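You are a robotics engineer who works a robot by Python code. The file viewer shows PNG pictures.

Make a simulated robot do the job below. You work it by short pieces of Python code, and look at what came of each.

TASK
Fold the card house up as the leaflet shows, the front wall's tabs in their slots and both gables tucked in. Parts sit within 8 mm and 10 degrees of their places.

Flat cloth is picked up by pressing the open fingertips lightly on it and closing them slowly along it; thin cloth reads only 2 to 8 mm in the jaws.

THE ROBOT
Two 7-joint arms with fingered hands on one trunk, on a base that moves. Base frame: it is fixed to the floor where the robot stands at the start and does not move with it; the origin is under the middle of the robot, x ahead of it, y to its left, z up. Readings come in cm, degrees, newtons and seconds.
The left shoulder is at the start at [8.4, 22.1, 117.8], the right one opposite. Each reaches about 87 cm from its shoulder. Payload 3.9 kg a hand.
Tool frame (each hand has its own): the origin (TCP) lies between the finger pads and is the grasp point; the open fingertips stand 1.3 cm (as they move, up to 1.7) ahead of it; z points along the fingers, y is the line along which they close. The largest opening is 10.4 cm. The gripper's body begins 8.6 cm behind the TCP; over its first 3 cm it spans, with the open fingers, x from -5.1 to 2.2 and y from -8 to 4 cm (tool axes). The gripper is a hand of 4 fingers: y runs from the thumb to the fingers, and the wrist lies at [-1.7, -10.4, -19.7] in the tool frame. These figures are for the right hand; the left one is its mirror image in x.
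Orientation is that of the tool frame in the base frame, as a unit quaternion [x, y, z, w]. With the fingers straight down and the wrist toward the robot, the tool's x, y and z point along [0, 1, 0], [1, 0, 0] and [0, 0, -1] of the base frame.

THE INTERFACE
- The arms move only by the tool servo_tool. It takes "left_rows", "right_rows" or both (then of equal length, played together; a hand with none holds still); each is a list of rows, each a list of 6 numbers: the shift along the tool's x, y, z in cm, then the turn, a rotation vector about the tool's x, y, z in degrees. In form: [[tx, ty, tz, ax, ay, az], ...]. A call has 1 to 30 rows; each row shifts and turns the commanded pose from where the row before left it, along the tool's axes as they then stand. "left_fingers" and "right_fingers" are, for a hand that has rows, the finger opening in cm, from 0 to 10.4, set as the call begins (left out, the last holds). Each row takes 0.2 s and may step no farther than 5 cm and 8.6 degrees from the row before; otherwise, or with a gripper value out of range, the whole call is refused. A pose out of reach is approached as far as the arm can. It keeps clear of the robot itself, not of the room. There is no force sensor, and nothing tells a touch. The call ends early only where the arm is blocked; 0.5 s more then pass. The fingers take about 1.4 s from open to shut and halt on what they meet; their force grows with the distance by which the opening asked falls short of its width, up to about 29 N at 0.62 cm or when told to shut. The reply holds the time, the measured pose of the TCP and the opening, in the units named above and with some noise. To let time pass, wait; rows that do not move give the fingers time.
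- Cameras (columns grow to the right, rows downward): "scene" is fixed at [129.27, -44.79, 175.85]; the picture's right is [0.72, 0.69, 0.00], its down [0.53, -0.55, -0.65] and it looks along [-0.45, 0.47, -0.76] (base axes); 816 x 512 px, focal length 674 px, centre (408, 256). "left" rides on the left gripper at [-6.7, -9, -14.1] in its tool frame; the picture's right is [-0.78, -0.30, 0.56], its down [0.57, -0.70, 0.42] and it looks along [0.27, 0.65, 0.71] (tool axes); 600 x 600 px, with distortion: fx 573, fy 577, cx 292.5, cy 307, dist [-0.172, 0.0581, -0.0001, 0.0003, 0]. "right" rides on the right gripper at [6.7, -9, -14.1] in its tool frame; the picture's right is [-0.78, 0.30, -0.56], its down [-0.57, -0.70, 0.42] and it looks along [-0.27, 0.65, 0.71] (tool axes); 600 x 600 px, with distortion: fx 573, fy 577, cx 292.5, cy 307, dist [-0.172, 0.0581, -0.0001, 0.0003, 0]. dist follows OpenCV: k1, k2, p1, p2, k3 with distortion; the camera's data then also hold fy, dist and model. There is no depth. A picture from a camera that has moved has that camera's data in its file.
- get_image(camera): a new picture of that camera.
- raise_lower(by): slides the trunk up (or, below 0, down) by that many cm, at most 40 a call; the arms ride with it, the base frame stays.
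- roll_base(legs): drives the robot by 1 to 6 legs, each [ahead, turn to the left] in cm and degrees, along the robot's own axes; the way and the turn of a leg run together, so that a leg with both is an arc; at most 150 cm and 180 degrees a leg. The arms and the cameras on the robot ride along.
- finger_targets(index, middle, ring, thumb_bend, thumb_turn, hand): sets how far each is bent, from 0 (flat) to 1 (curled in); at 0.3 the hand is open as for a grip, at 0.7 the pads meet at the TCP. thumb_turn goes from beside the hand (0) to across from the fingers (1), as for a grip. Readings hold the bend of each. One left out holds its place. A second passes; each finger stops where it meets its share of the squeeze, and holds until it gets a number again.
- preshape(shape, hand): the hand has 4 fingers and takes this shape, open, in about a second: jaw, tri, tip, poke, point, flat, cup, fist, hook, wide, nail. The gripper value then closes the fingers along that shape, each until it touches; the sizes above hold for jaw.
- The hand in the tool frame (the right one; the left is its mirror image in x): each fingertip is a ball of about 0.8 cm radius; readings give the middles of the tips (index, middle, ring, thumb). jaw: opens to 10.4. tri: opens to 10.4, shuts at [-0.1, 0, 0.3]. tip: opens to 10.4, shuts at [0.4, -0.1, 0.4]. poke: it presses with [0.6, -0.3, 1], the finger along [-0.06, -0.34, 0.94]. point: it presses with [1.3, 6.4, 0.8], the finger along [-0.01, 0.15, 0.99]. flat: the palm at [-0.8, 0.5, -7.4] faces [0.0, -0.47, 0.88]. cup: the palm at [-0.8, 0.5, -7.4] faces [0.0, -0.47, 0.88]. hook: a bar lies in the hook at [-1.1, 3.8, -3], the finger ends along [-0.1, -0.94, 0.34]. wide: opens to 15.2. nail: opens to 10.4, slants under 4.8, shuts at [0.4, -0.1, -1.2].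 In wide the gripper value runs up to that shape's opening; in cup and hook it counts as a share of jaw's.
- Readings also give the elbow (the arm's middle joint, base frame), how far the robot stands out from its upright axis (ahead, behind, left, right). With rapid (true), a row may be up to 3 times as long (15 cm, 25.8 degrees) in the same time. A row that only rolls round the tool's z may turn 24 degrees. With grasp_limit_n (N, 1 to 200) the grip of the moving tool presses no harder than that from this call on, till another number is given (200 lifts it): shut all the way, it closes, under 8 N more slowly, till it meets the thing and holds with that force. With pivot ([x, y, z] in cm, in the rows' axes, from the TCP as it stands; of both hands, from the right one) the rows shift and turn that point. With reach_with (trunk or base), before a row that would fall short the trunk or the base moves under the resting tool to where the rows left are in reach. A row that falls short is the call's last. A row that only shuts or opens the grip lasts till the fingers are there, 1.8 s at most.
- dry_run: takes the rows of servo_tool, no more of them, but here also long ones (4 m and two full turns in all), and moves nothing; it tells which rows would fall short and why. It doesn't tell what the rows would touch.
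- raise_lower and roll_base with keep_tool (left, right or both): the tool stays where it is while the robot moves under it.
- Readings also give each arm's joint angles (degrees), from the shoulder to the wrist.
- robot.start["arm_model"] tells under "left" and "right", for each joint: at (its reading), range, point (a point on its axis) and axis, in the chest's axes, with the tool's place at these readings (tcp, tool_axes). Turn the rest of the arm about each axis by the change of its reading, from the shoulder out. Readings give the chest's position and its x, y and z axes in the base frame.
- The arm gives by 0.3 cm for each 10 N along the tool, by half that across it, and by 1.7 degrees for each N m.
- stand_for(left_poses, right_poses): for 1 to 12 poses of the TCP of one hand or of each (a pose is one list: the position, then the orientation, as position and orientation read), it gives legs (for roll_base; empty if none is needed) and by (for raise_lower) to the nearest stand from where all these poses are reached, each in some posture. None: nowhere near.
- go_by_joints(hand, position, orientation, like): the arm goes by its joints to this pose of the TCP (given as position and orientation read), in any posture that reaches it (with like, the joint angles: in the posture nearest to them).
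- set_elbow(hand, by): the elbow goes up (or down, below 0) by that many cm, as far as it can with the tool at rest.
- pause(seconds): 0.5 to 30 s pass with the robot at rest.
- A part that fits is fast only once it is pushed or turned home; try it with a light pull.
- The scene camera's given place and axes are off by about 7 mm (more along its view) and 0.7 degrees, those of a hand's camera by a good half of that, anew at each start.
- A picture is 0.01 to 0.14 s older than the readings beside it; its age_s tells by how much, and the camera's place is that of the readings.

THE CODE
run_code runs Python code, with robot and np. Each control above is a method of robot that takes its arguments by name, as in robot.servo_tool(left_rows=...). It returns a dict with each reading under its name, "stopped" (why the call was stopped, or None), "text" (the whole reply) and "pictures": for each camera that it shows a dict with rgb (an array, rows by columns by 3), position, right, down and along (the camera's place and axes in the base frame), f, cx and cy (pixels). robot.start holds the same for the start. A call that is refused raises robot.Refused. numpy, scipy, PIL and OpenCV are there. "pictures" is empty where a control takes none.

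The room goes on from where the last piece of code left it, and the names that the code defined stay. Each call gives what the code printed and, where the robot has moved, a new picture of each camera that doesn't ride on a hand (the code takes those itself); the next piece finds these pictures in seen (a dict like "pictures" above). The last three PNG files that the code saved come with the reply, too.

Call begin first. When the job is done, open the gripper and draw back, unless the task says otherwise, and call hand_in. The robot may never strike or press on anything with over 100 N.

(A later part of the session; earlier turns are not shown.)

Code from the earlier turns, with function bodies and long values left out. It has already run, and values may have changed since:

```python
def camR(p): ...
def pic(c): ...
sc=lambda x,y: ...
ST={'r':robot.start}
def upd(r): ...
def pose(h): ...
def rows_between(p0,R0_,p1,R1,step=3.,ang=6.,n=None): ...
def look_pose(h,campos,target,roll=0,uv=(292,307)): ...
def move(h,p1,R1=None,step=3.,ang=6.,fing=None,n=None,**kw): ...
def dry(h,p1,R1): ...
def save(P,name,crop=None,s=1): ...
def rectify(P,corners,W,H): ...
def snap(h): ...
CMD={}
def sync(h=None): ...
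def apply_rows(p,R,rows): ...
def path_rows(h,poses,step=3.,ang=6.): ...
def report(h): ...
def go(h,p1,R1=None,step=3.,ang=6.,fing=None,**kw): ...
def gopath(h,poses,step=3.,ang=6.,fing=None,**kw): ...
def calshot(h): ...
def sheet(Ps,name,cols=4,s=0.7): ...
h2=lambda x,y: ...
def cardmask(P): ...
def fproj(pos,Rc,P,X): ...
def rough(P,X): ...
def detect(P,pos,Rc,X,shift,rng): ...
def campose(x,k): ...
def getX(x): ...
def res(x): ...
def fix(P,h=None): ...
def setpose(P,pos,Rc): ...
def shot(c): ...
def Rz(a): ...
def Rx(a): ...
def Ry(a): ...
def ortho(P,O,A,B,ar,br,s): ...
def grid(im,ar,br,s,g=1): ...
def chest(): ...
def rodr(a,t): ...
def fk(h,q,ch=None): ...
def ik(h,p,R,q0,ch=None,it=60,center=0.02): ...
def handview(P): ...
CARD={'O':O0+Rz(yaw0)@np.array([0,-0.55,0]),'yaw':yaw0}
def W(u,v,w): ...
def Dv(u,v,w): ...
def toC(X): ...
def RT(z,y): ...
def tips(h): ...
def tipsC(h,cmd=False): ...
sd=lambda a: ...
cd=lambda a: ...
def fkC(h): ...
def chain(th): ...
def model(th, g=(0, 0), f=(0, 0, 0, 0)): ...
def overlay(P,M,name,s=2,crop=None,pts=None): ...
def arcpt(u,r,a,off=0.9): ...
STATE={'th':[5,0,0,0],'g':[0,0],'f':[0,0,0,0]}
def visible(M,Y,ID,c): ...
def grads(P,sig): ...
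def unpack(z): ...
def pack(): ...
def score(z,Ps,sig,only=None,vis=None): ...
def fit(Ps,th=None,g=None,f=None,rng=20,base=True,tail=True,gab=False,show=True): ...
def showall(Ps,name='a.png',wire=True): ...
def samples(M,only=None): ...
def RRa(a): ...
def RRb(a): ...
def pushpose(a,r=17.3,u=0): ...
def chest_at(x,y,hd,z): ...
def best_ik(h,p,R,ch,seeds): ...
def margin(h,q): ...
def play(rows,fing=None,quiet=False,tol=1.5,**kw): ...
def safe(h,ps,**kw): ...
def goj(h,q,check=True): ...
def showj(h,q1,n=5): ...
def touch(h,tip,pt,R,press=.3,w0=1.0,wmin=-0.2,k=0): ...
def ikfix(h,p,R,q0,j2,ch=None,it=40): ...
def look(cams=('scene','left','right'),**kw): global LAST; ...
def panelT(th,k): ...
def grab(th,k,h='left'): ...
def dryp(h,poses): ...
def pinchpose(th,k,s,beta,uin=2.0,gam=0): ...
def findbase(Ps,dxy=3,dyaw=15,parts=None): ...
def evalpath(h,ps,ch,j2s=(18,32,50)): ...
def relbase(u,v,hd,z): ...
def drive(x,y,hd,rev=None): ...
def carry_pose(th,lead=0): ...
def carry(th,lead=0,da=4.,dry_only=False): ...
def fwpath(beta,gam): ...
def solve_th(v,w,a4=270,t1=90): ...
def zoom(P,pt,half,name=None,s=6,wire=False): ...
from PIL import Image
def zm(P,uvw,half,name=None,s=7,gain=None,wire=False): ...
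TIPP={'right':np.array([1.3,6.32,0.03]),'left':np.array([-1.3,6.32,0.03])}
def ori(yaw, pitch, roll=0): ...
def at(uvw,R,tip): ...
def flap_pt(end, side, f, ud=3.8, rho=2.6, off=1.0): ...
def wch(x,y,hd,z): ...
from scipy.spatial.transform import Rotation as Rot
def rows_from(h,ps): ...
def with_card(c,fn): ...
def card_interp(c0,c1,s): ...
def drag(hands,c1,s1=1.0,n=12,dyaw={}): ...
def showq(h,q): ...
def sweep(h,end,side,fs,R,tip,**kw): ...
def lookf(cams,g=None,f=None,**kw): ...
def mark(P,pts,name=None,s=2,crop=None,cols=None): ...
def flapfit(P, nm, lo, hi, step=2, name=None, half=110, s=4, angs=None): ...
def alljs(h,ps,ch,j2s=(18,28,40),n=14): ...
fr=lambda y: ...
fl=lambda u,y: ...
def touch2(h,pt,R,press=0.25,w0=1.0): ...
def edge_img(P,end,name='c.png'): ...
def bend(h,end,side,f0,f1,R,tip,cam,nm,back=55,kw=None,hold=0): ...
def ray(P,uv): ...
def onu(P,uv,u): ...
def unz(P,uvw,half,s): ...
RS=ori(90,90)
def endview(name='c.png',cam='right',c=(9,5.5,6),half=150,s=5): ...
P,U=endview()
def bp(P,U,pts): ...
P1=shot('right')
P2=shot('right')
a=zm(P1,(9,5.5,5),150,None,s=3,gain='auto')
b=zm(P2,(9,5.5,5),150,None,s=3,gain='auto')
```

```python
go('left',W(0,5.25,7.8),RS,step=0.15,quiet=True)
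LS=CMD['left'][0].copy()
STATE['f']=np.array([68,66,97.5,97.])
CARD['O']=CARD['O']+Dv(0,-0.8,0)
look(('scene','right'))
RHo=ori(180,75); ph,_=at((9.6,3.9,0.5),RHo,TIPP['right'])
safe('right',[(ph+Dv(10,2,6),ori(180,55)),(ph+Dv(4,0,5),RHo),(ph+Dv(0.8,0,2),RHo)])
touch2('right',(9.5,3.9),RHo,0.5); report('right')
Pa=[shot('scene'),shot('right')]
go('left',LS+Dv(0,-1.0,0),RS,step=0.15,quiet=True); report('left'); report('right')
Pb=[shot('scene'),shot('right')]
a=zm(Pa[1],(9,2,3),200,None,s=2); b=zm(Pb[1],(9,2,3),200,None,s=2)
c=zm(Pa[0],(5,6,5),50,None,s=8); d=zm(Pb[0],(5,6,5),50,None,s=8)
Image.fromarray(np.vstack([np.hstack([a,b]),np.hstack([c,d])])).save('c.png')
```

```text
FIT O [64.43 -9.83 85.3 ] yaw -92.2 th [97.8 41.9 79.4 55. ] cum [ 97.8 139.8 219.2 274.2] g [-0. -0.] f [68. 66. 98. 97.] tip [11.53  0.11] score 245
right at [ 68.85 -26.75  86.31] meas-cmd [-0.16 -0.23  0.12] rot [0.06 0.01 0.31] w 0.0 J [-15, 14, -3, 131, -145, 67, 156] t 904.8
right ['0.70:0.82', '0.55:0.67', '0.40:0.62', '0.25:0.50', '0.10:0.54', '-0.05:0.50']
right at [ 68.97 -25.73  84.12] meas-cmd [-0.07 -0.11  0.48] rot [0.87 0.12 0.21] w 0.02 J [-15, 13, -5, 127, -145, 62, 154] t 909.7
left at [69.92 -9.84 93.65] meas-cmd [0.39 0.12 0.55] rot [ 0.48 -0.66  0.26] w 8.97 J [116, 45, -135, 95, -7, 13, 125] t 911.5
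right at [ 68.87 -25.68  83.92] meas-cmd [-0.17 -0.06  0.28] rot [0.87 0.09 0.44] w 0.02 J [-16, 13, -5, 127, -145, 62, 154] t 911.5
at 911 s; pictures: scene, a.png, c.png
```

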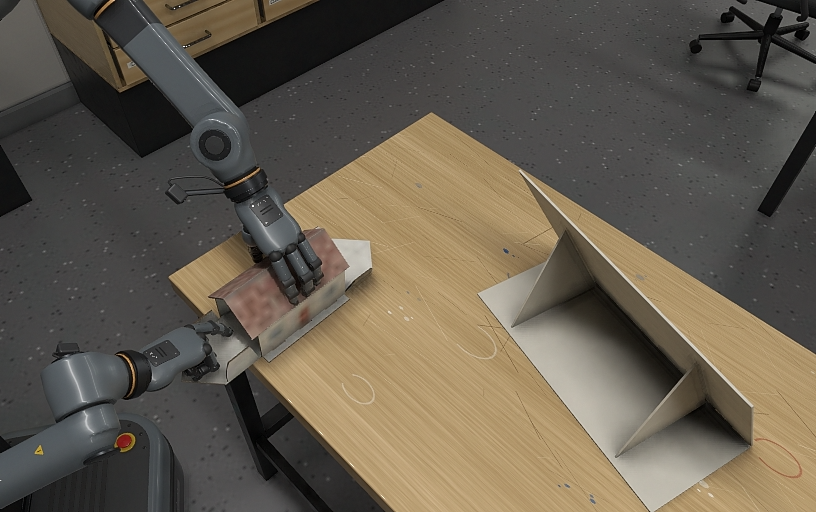

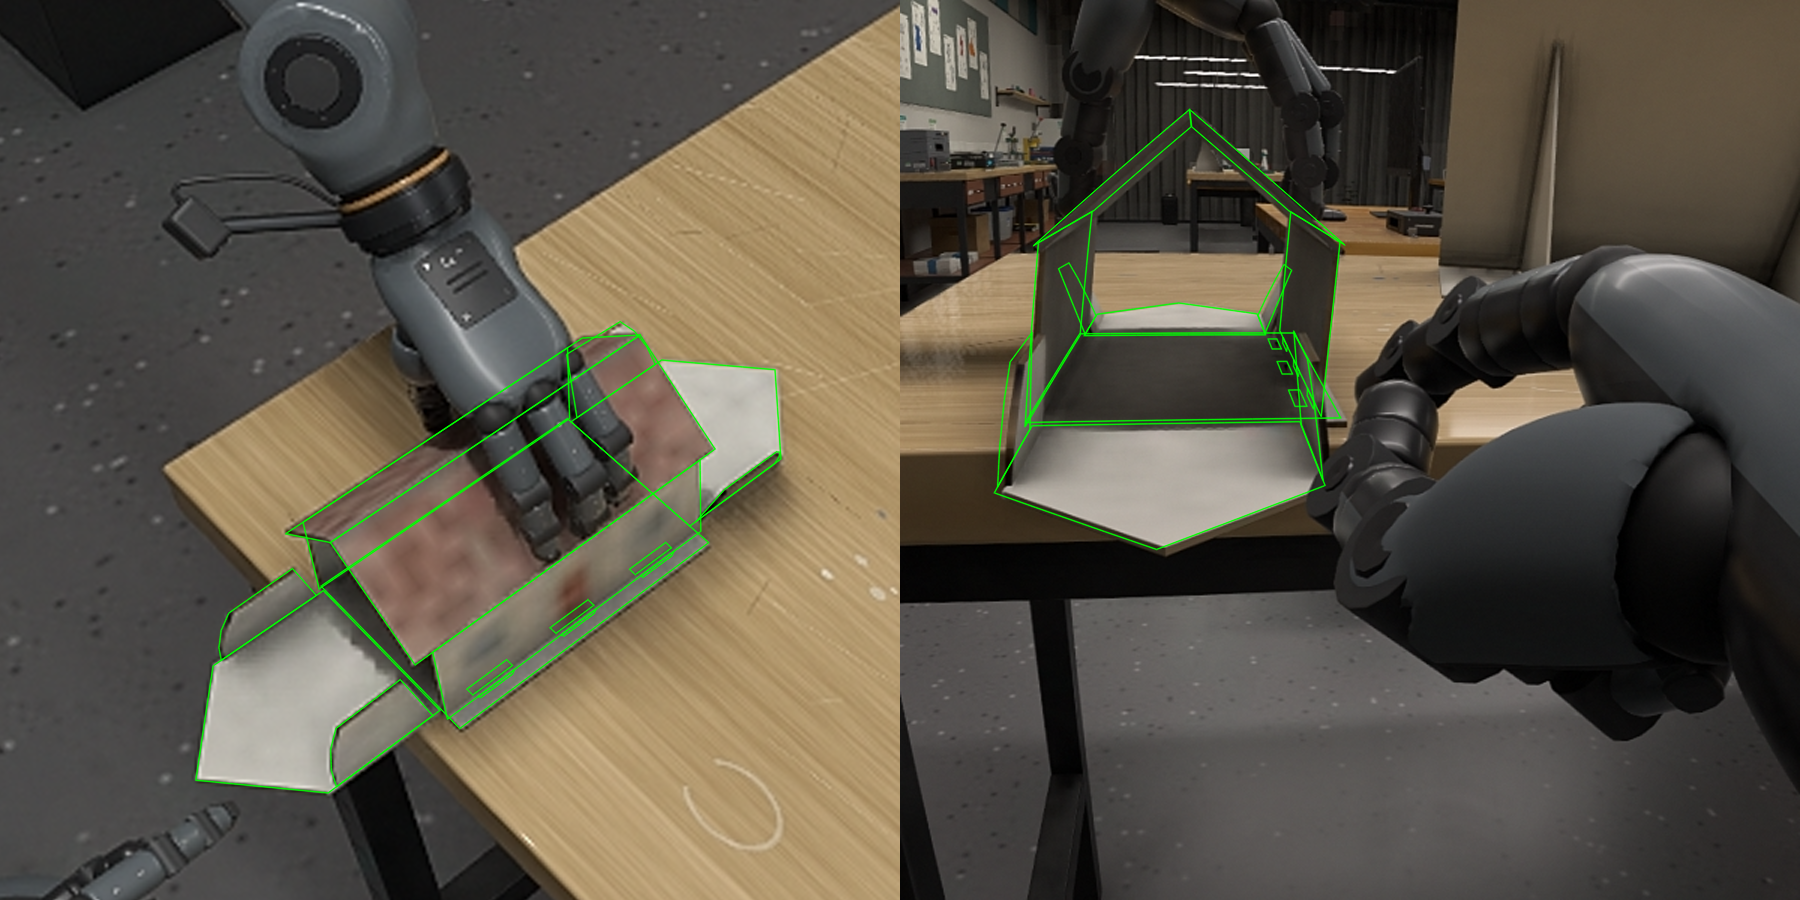

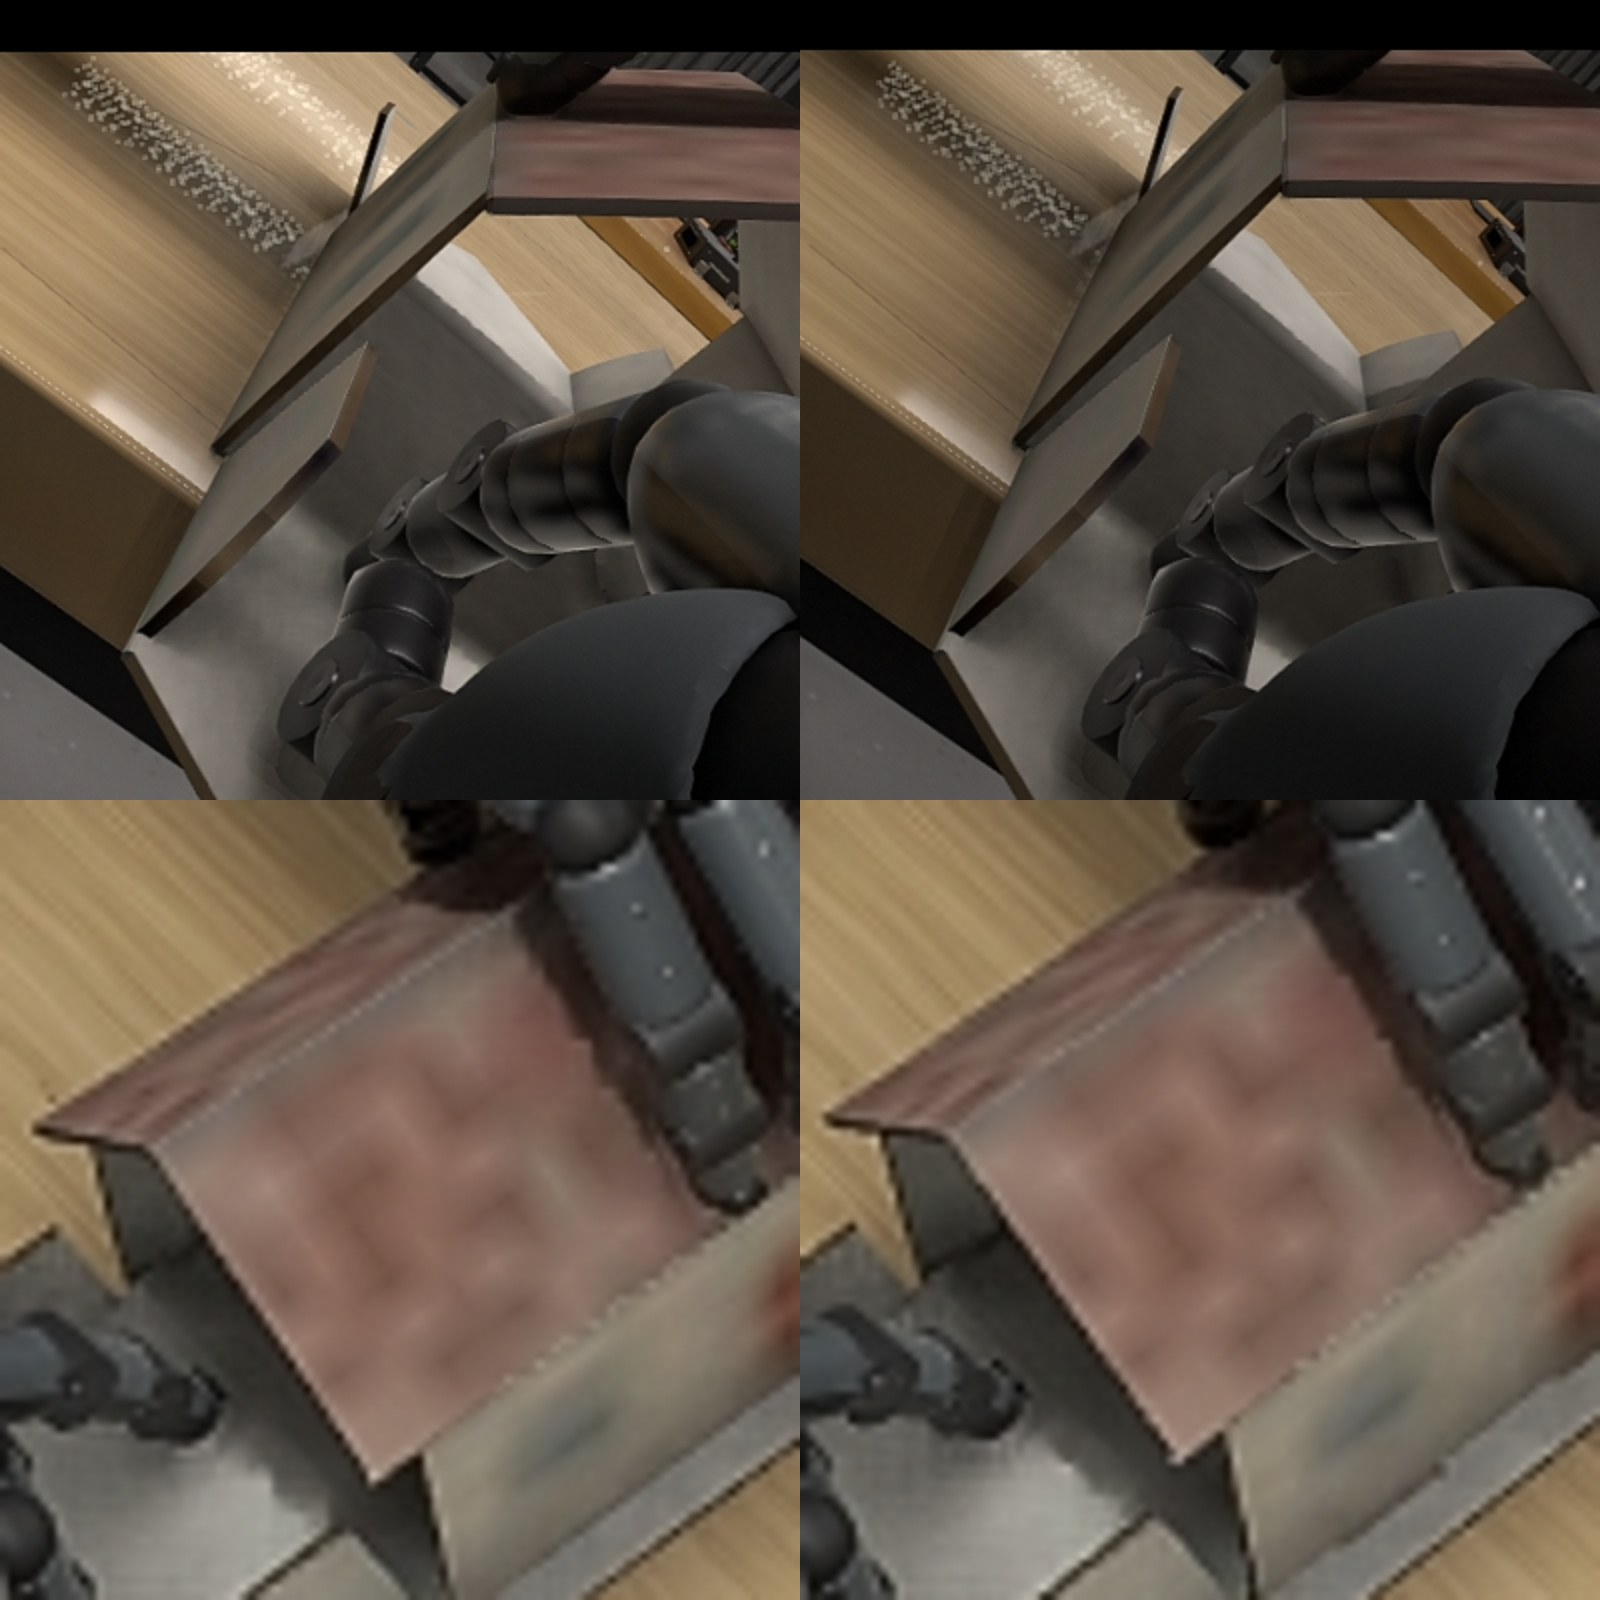

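```python
cs=dict(CARD); st={k:v.copy() for k,v in STATE.items()}
fit(Pa); ca=dict(CARD); sa=STATE['th'].copy()
fit(Pb)
def defl(h,n=6):
    D=[];Rr=[]
    for k in range(n):
        upd(robot.pause(seconds=0.5)); p,R=pose(h)
        D.append(Rz(-CARD['yaw'])@(p-CMD[h][0])); Rr.append(Rz(-CARD['yaw'])@np.degrees(Rot.from_matrix(R@CMD[h][1].T).as_rotvec()))
    return np.mean(D,0).round(2),np.mean(Rr,0).round(2)
print(defl('left'),defl('right')); print(tips('left'),ST['r']['left_bend'])
P=shot('scene'); zm(P,(0,11,0),45,'c.png',s=14);
```

```text
FIT O [64.4  -9.87 85.3 ] yaw -91.9 th [97.4 41.4 82.3 42.7] cum [ 97.4 138.8 221.1 263.7] g [-0. -0.] f [68. 66. 98. 97.] tip [12.49  0.05] score 233
FIT O [64.01 -9.88 85.3 ] yaw -90.7 th [96.8 41.9 78.  47.9] cum [ 96.8 138.8 216.8 264.7] g [-0. -0.] f [68. 66. 98. 97.] tip [12.65  0.46] score 210
(array([-0.11,  0.38,  0.57]), array([0.73, 0.56, 0.34])) (array([ 0.1 , -0.22,  0.4 ]), array([-0.2 ,  1.06,  0.33]))
[[-1.15  5.29  0.42]
 [ 1.1   5.36  0.41]
 [ 3.41  5.12  0.06]
 [ 0.04 -5.19  0.39]] [0.35, 0.35, 0.37, 0.34, 0.98]
at 918 s; pictures: scene, a.png, c.png
```

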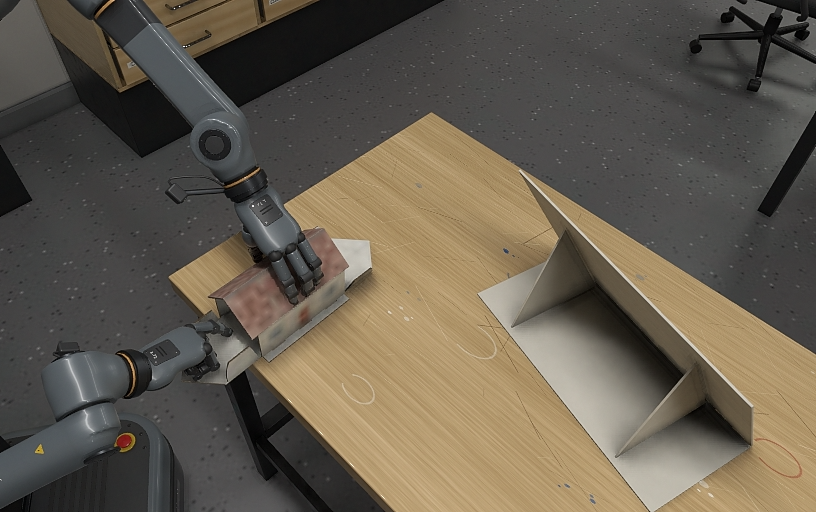

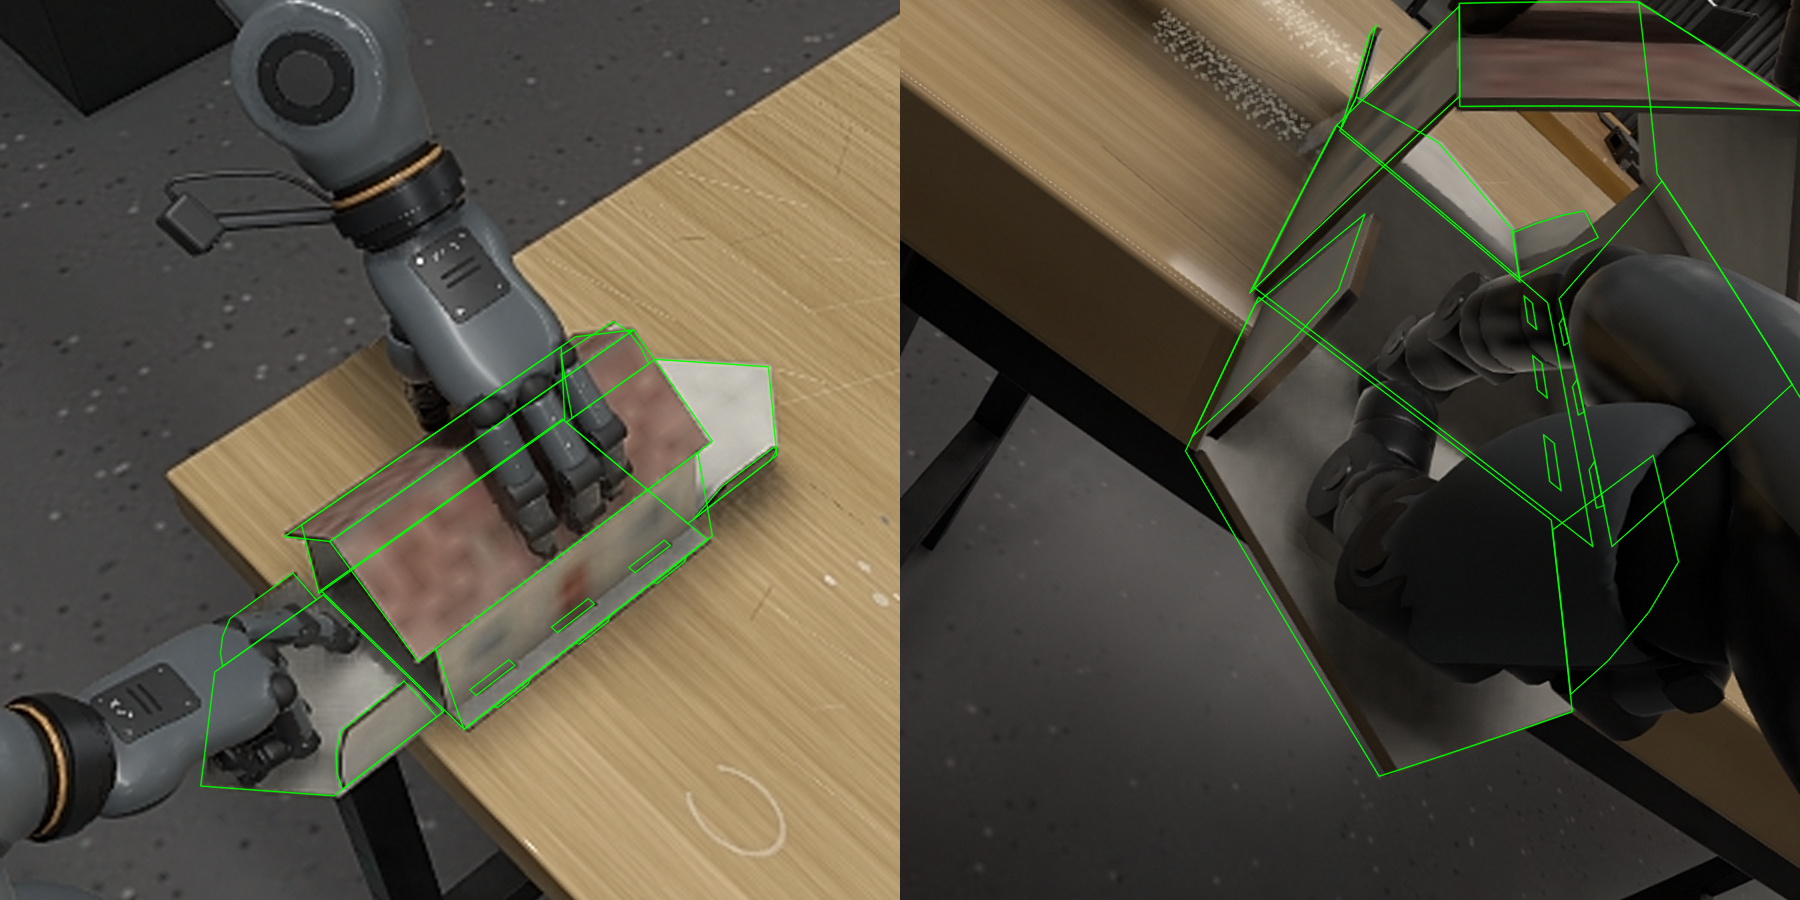

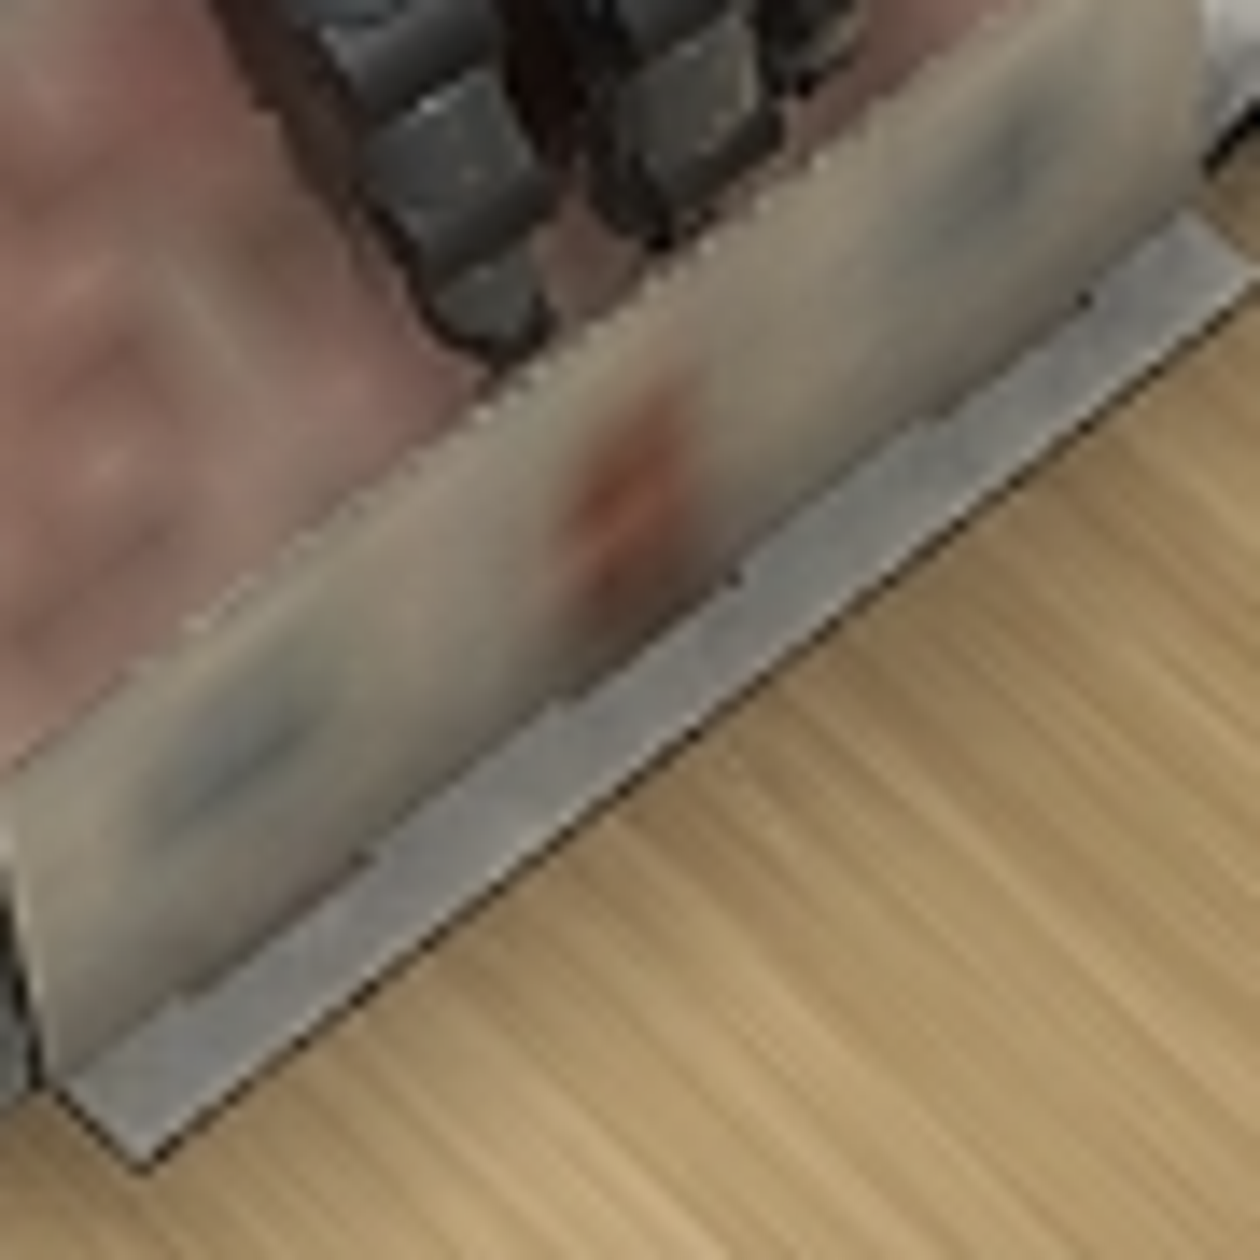

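```python
STATE['th']=np.array([95.0,44,81.5,53.0])
p,R=CMD['right']; go('right',p+Dv(0,0,-0.15),R,quiet=True)
p,R=CMD['left']; pL0,RL0=p.copy(),R.copy()
ps=[(p+Dv(0,-0.9*s,-0.25*min(1,2*s)),Rz(-2.0*s)@R) for s in np.linspace(0,1,7)[1:]]
gopath('left',ps,quiet=True)
print(defl('left',3),defl('right',3))
Pc=[shot('scene'),shot('right')]
a=zm(Pb[1],(9,2,3),200,None,s=2); b=zm(Pc[1],(9,2,3),200,None,s=2)
c=zm(Pb[0],(2,8,3),66,None,s=6); d=zm(Pc[0],(2,8,3),66,None,s=6)
Image.fromarray(np.vstack([np.hstack([a[:,:792],b[:,:792]]),np.hstack([c,d])])).save('c.png')
```

```text
(array([-0.32,  0.42,  0.67]), array([1.34, 0.7 , 1.18])) (array([ 0.11, -0.26,  0.51]), array([-0.17,  1.33,  0.79]))
at 923 s; pictures: scene, c.png
```

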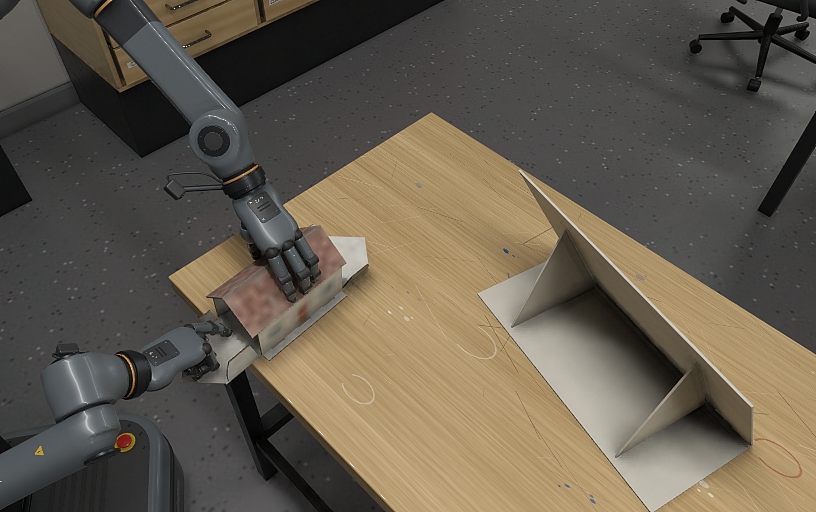

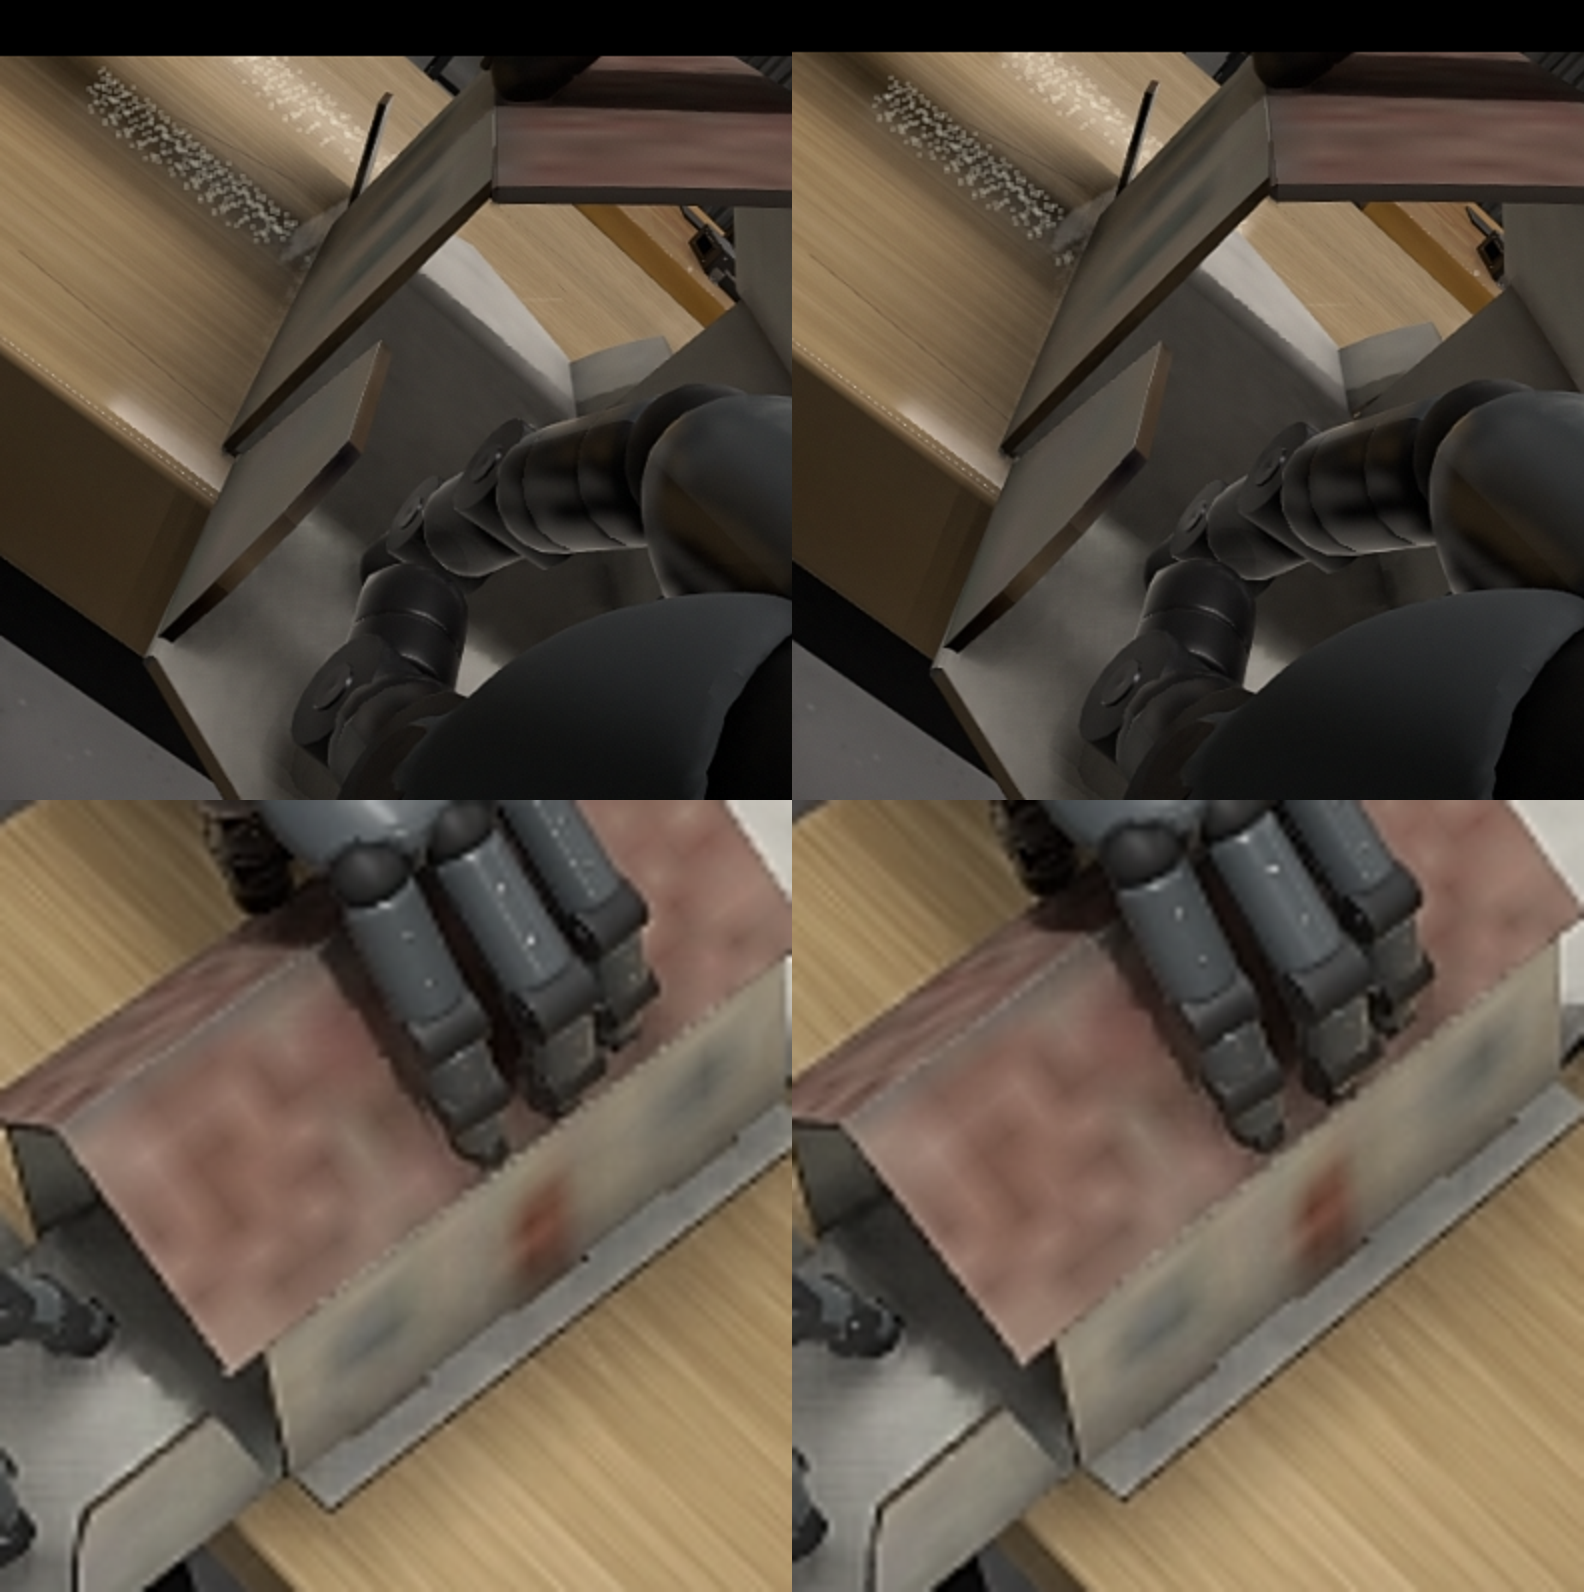

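```python
p,R=CMD['left']
gopath('left',[(p+Dv(0,0.25*s,0.25*s),Rz(1.5*s)@R) for s in (0.33,0.66,1)],quiet=True)
print(defl('left',2))
p,R=CMD['left']; gopath('left',[(p+Dv(0,0,0.5),R),(p+Dv(0,0,1.0),R),(p+Dv(0,0,3),R)],step=0.5,quiet=True)
p,R=CMD['right']; gopath('right',[(p+Dv(0,0,0.9),R),(p+Dv(1.5,0,4),R)],step=0.8,quiet=True)
CARD['yaw']=-88.5; CARD['O']=np.array([63.7,-9.9,85.3])
pp,RR=look_pose('right',W(41,5.5,10),W(10,5.5,4),0,(190,215))
safe('right',[(CMD['right'][0]+Dv(9,0,1),CMD['right'][1]),(pp,RR)])
STATE['th']=np.array([96,43,81.5,53.0])
look(('scene','right'))
P,U=endview(c=(10,5.5,5))
```

```text
(array([-0.25,  0.34,  0.43]), array([0.9 , 0.56, 0.43]))
right at [ 72.86 -35.45  86.15] meas-cmd [-0.03  0.04  0.08] rot [ 0.1  -0.1   0.38] w 9.61 J [-34, 13, 10, 118, -88, 55, 135] t 932.0
FIT O [ 63.16 -10.74  85.3 ] yaw -84.2 th [95.2 44.  82.8 50.5] cum [ 95.2 139.2 221.9 272.5] g [-0. -0.] f [68. 66. 98. 97.] tip [11.14 -0.08] score 260
at 932 s; pictures: scene, a.png, c.png
```

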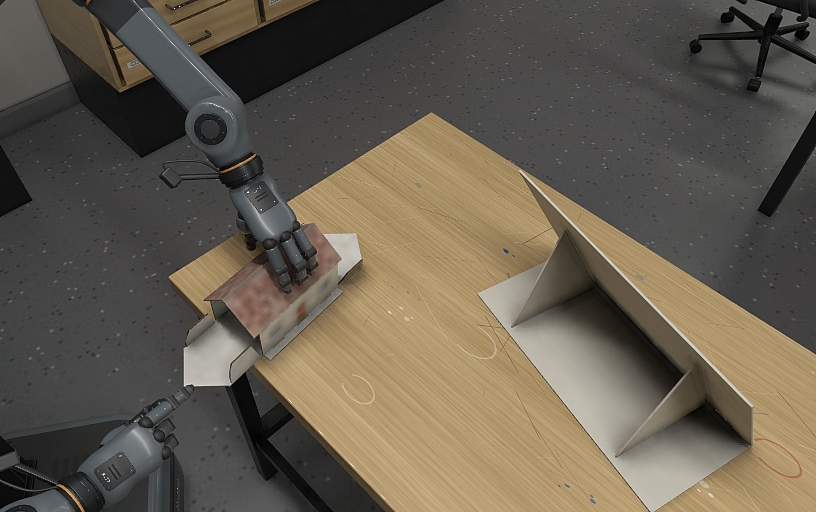

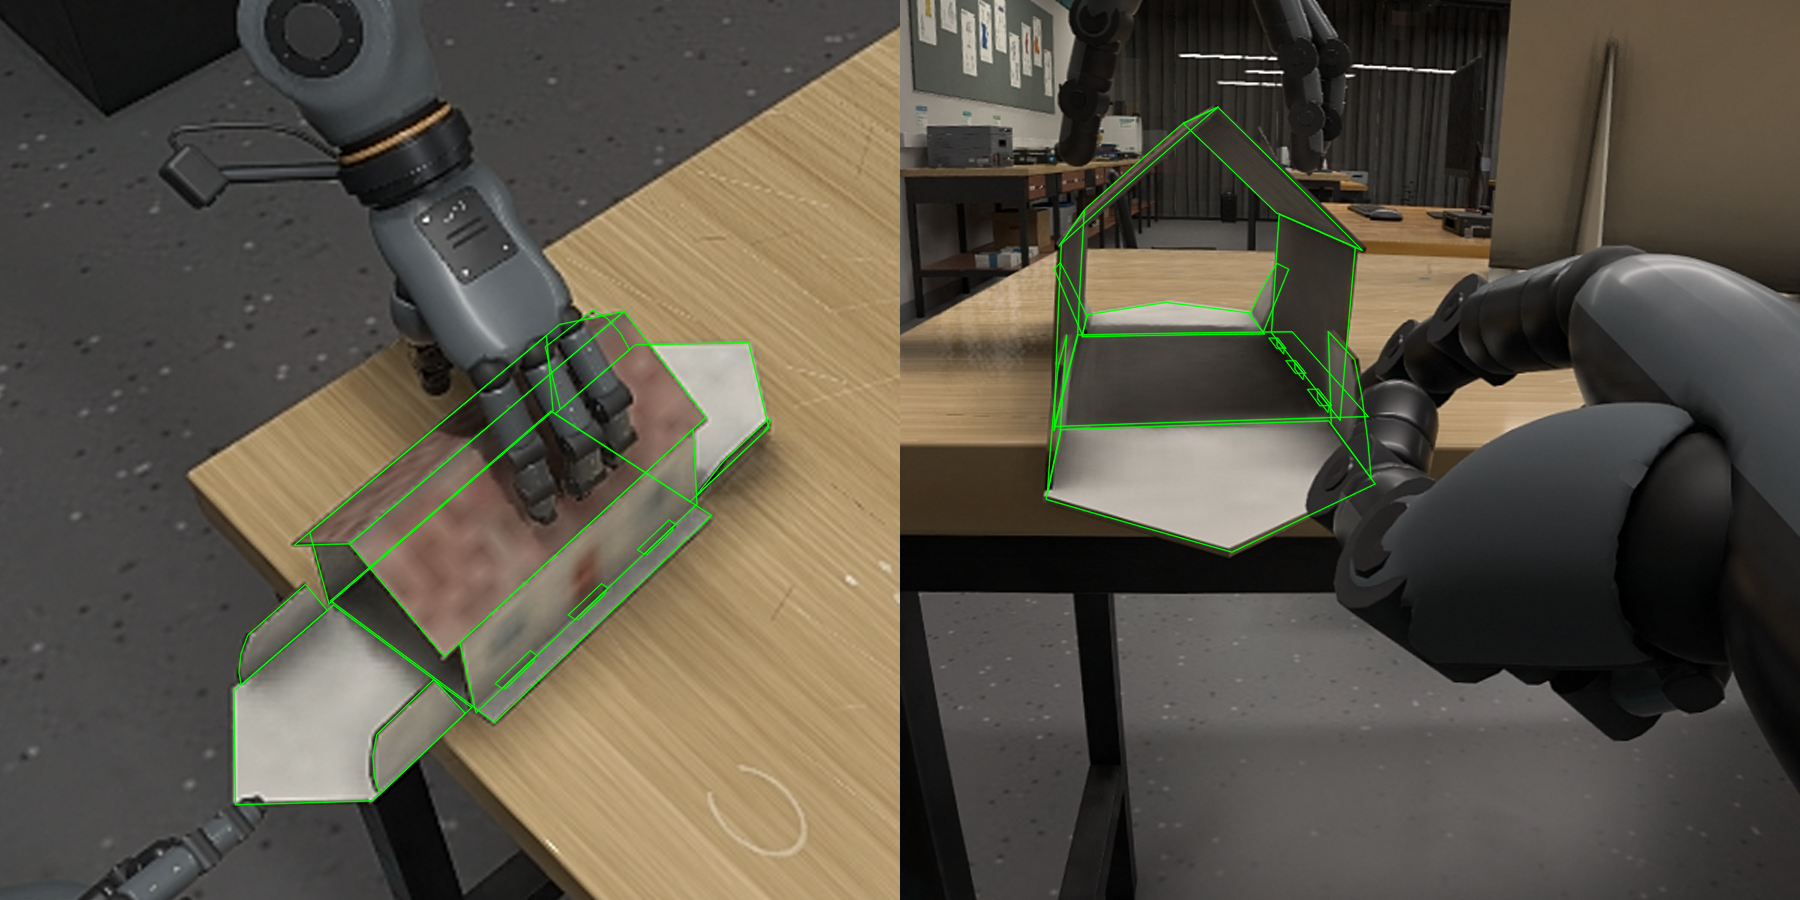

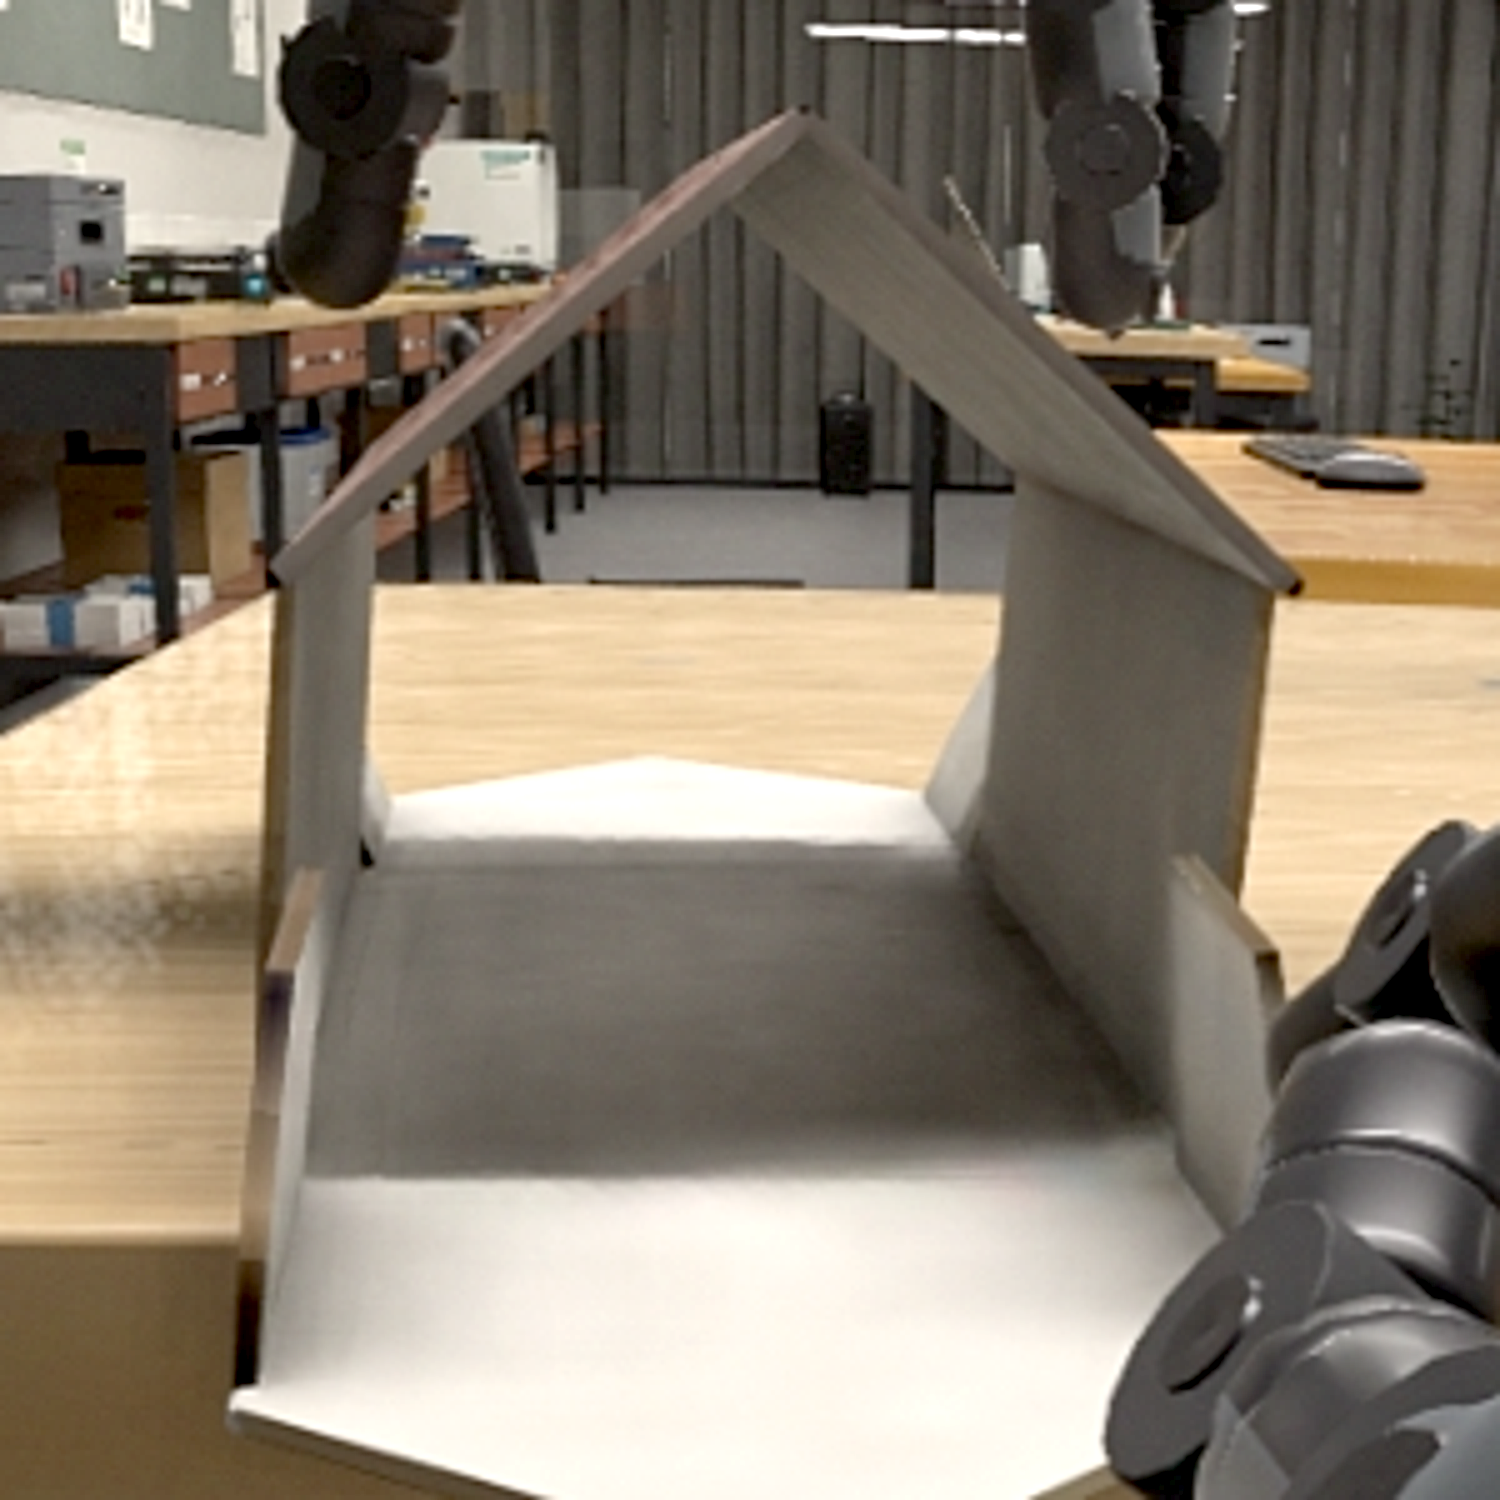

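```python
bp(P,U,{'Fb top':((281,978),13.8),'Fb front':((312,872),9.9),'Fb hinge':((249,1386),14.95),'Ff top':((1268,957),13.8),'Ff front':((1186,856),9.9),
 'bw top':((284,592),8.65),'bw low':((272,900),8.65),'fw top':((1267,598),8.65),'fw low':((1236,890),8.65),'ridge top':((804,108),9.7),'shoulder':((230,1392),15.45),'eaveB':((276,577),9.7),'eaveF':((1297,586),9.7)})
PS=shot('scene'); zm(PS,(0,11,0),45,'c.png',s=12);
```

```text
Fb top [0.77 3.58]; Fb front [0.83 3.77]; Fb hinge [ 0.33 -0.01]; Ff top [10.27  3.59]; Ff front [10.32  3.81]; bw top [0.58 6.55]; bw low [0.29 3.21]; fw top [11.44  6.53]; fw low [11.23  3.16]; ridge top [ 6.03 11.6 ]; shoulder [0.21 0.14]; eaveB [0.58 6.82]; eaveF [11.5   6.79];
at 932 s; pictures: c.png
```

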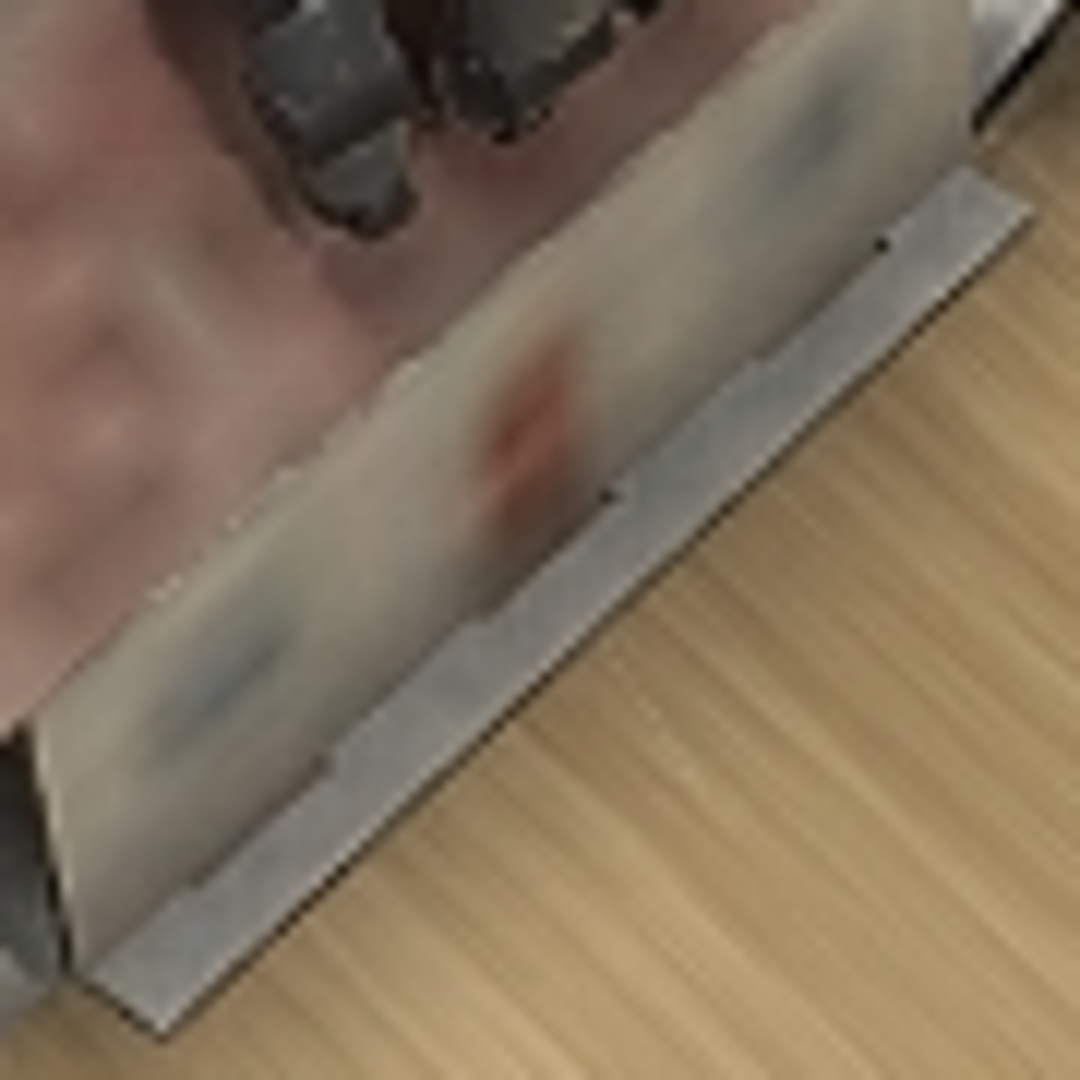

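```python
go('left',W(0,6.2,14),ori(90,90),quiet=True)
play({'left':[[0]*6]*7},{'left':2.0},quiet=True)
RS=ori(90,90); ims=[]
for w in (12.2,11.7,11.4,11.1,10.8,10.5):
    go('left',W(0,6.15,w),RS,step=0.5,quiet=True)
    d=defl('left',2); print(w,d[0],tipsC('left')[[0,3]].round(2).tolist())
    if w in (12.2,11.1,10.5): ims.append(zm(shot('right'),(10,5.5,6),130,None,s=2,gain='auto'))
    if d[0][2]>0.6: break
P,U=endview(c=(10,5.5,5))
Image.fromarray(np.hstack(ims)).save('b.png')
```

```text
12.2 [-0.11  0.14 -0.24] [[0.71, 8.1, 11.61], [-0.13, 4.45, 11.7]]
11.7 [-0.07  0.1  -0.15] [[0.75, 8.05, 11.22], [-0.08, 4.3, 11.08]]
11.4 [-0.02  0.17  0.14] [[0.8, 8.13, 11.19], [-0.08, 4.38, 11.18]]
11.1 [-0.01  0.16  0.43] [[0.81, 8.13, 11.17], [-0.07, 4.38, 11.13]]
10.8 [-0.01  0.18  0.69] [[0.77, 7.86, 11.21], [-0.07, 4.39, 11.11]]
at 945 s; pictures: scene, c.png, b.png
```

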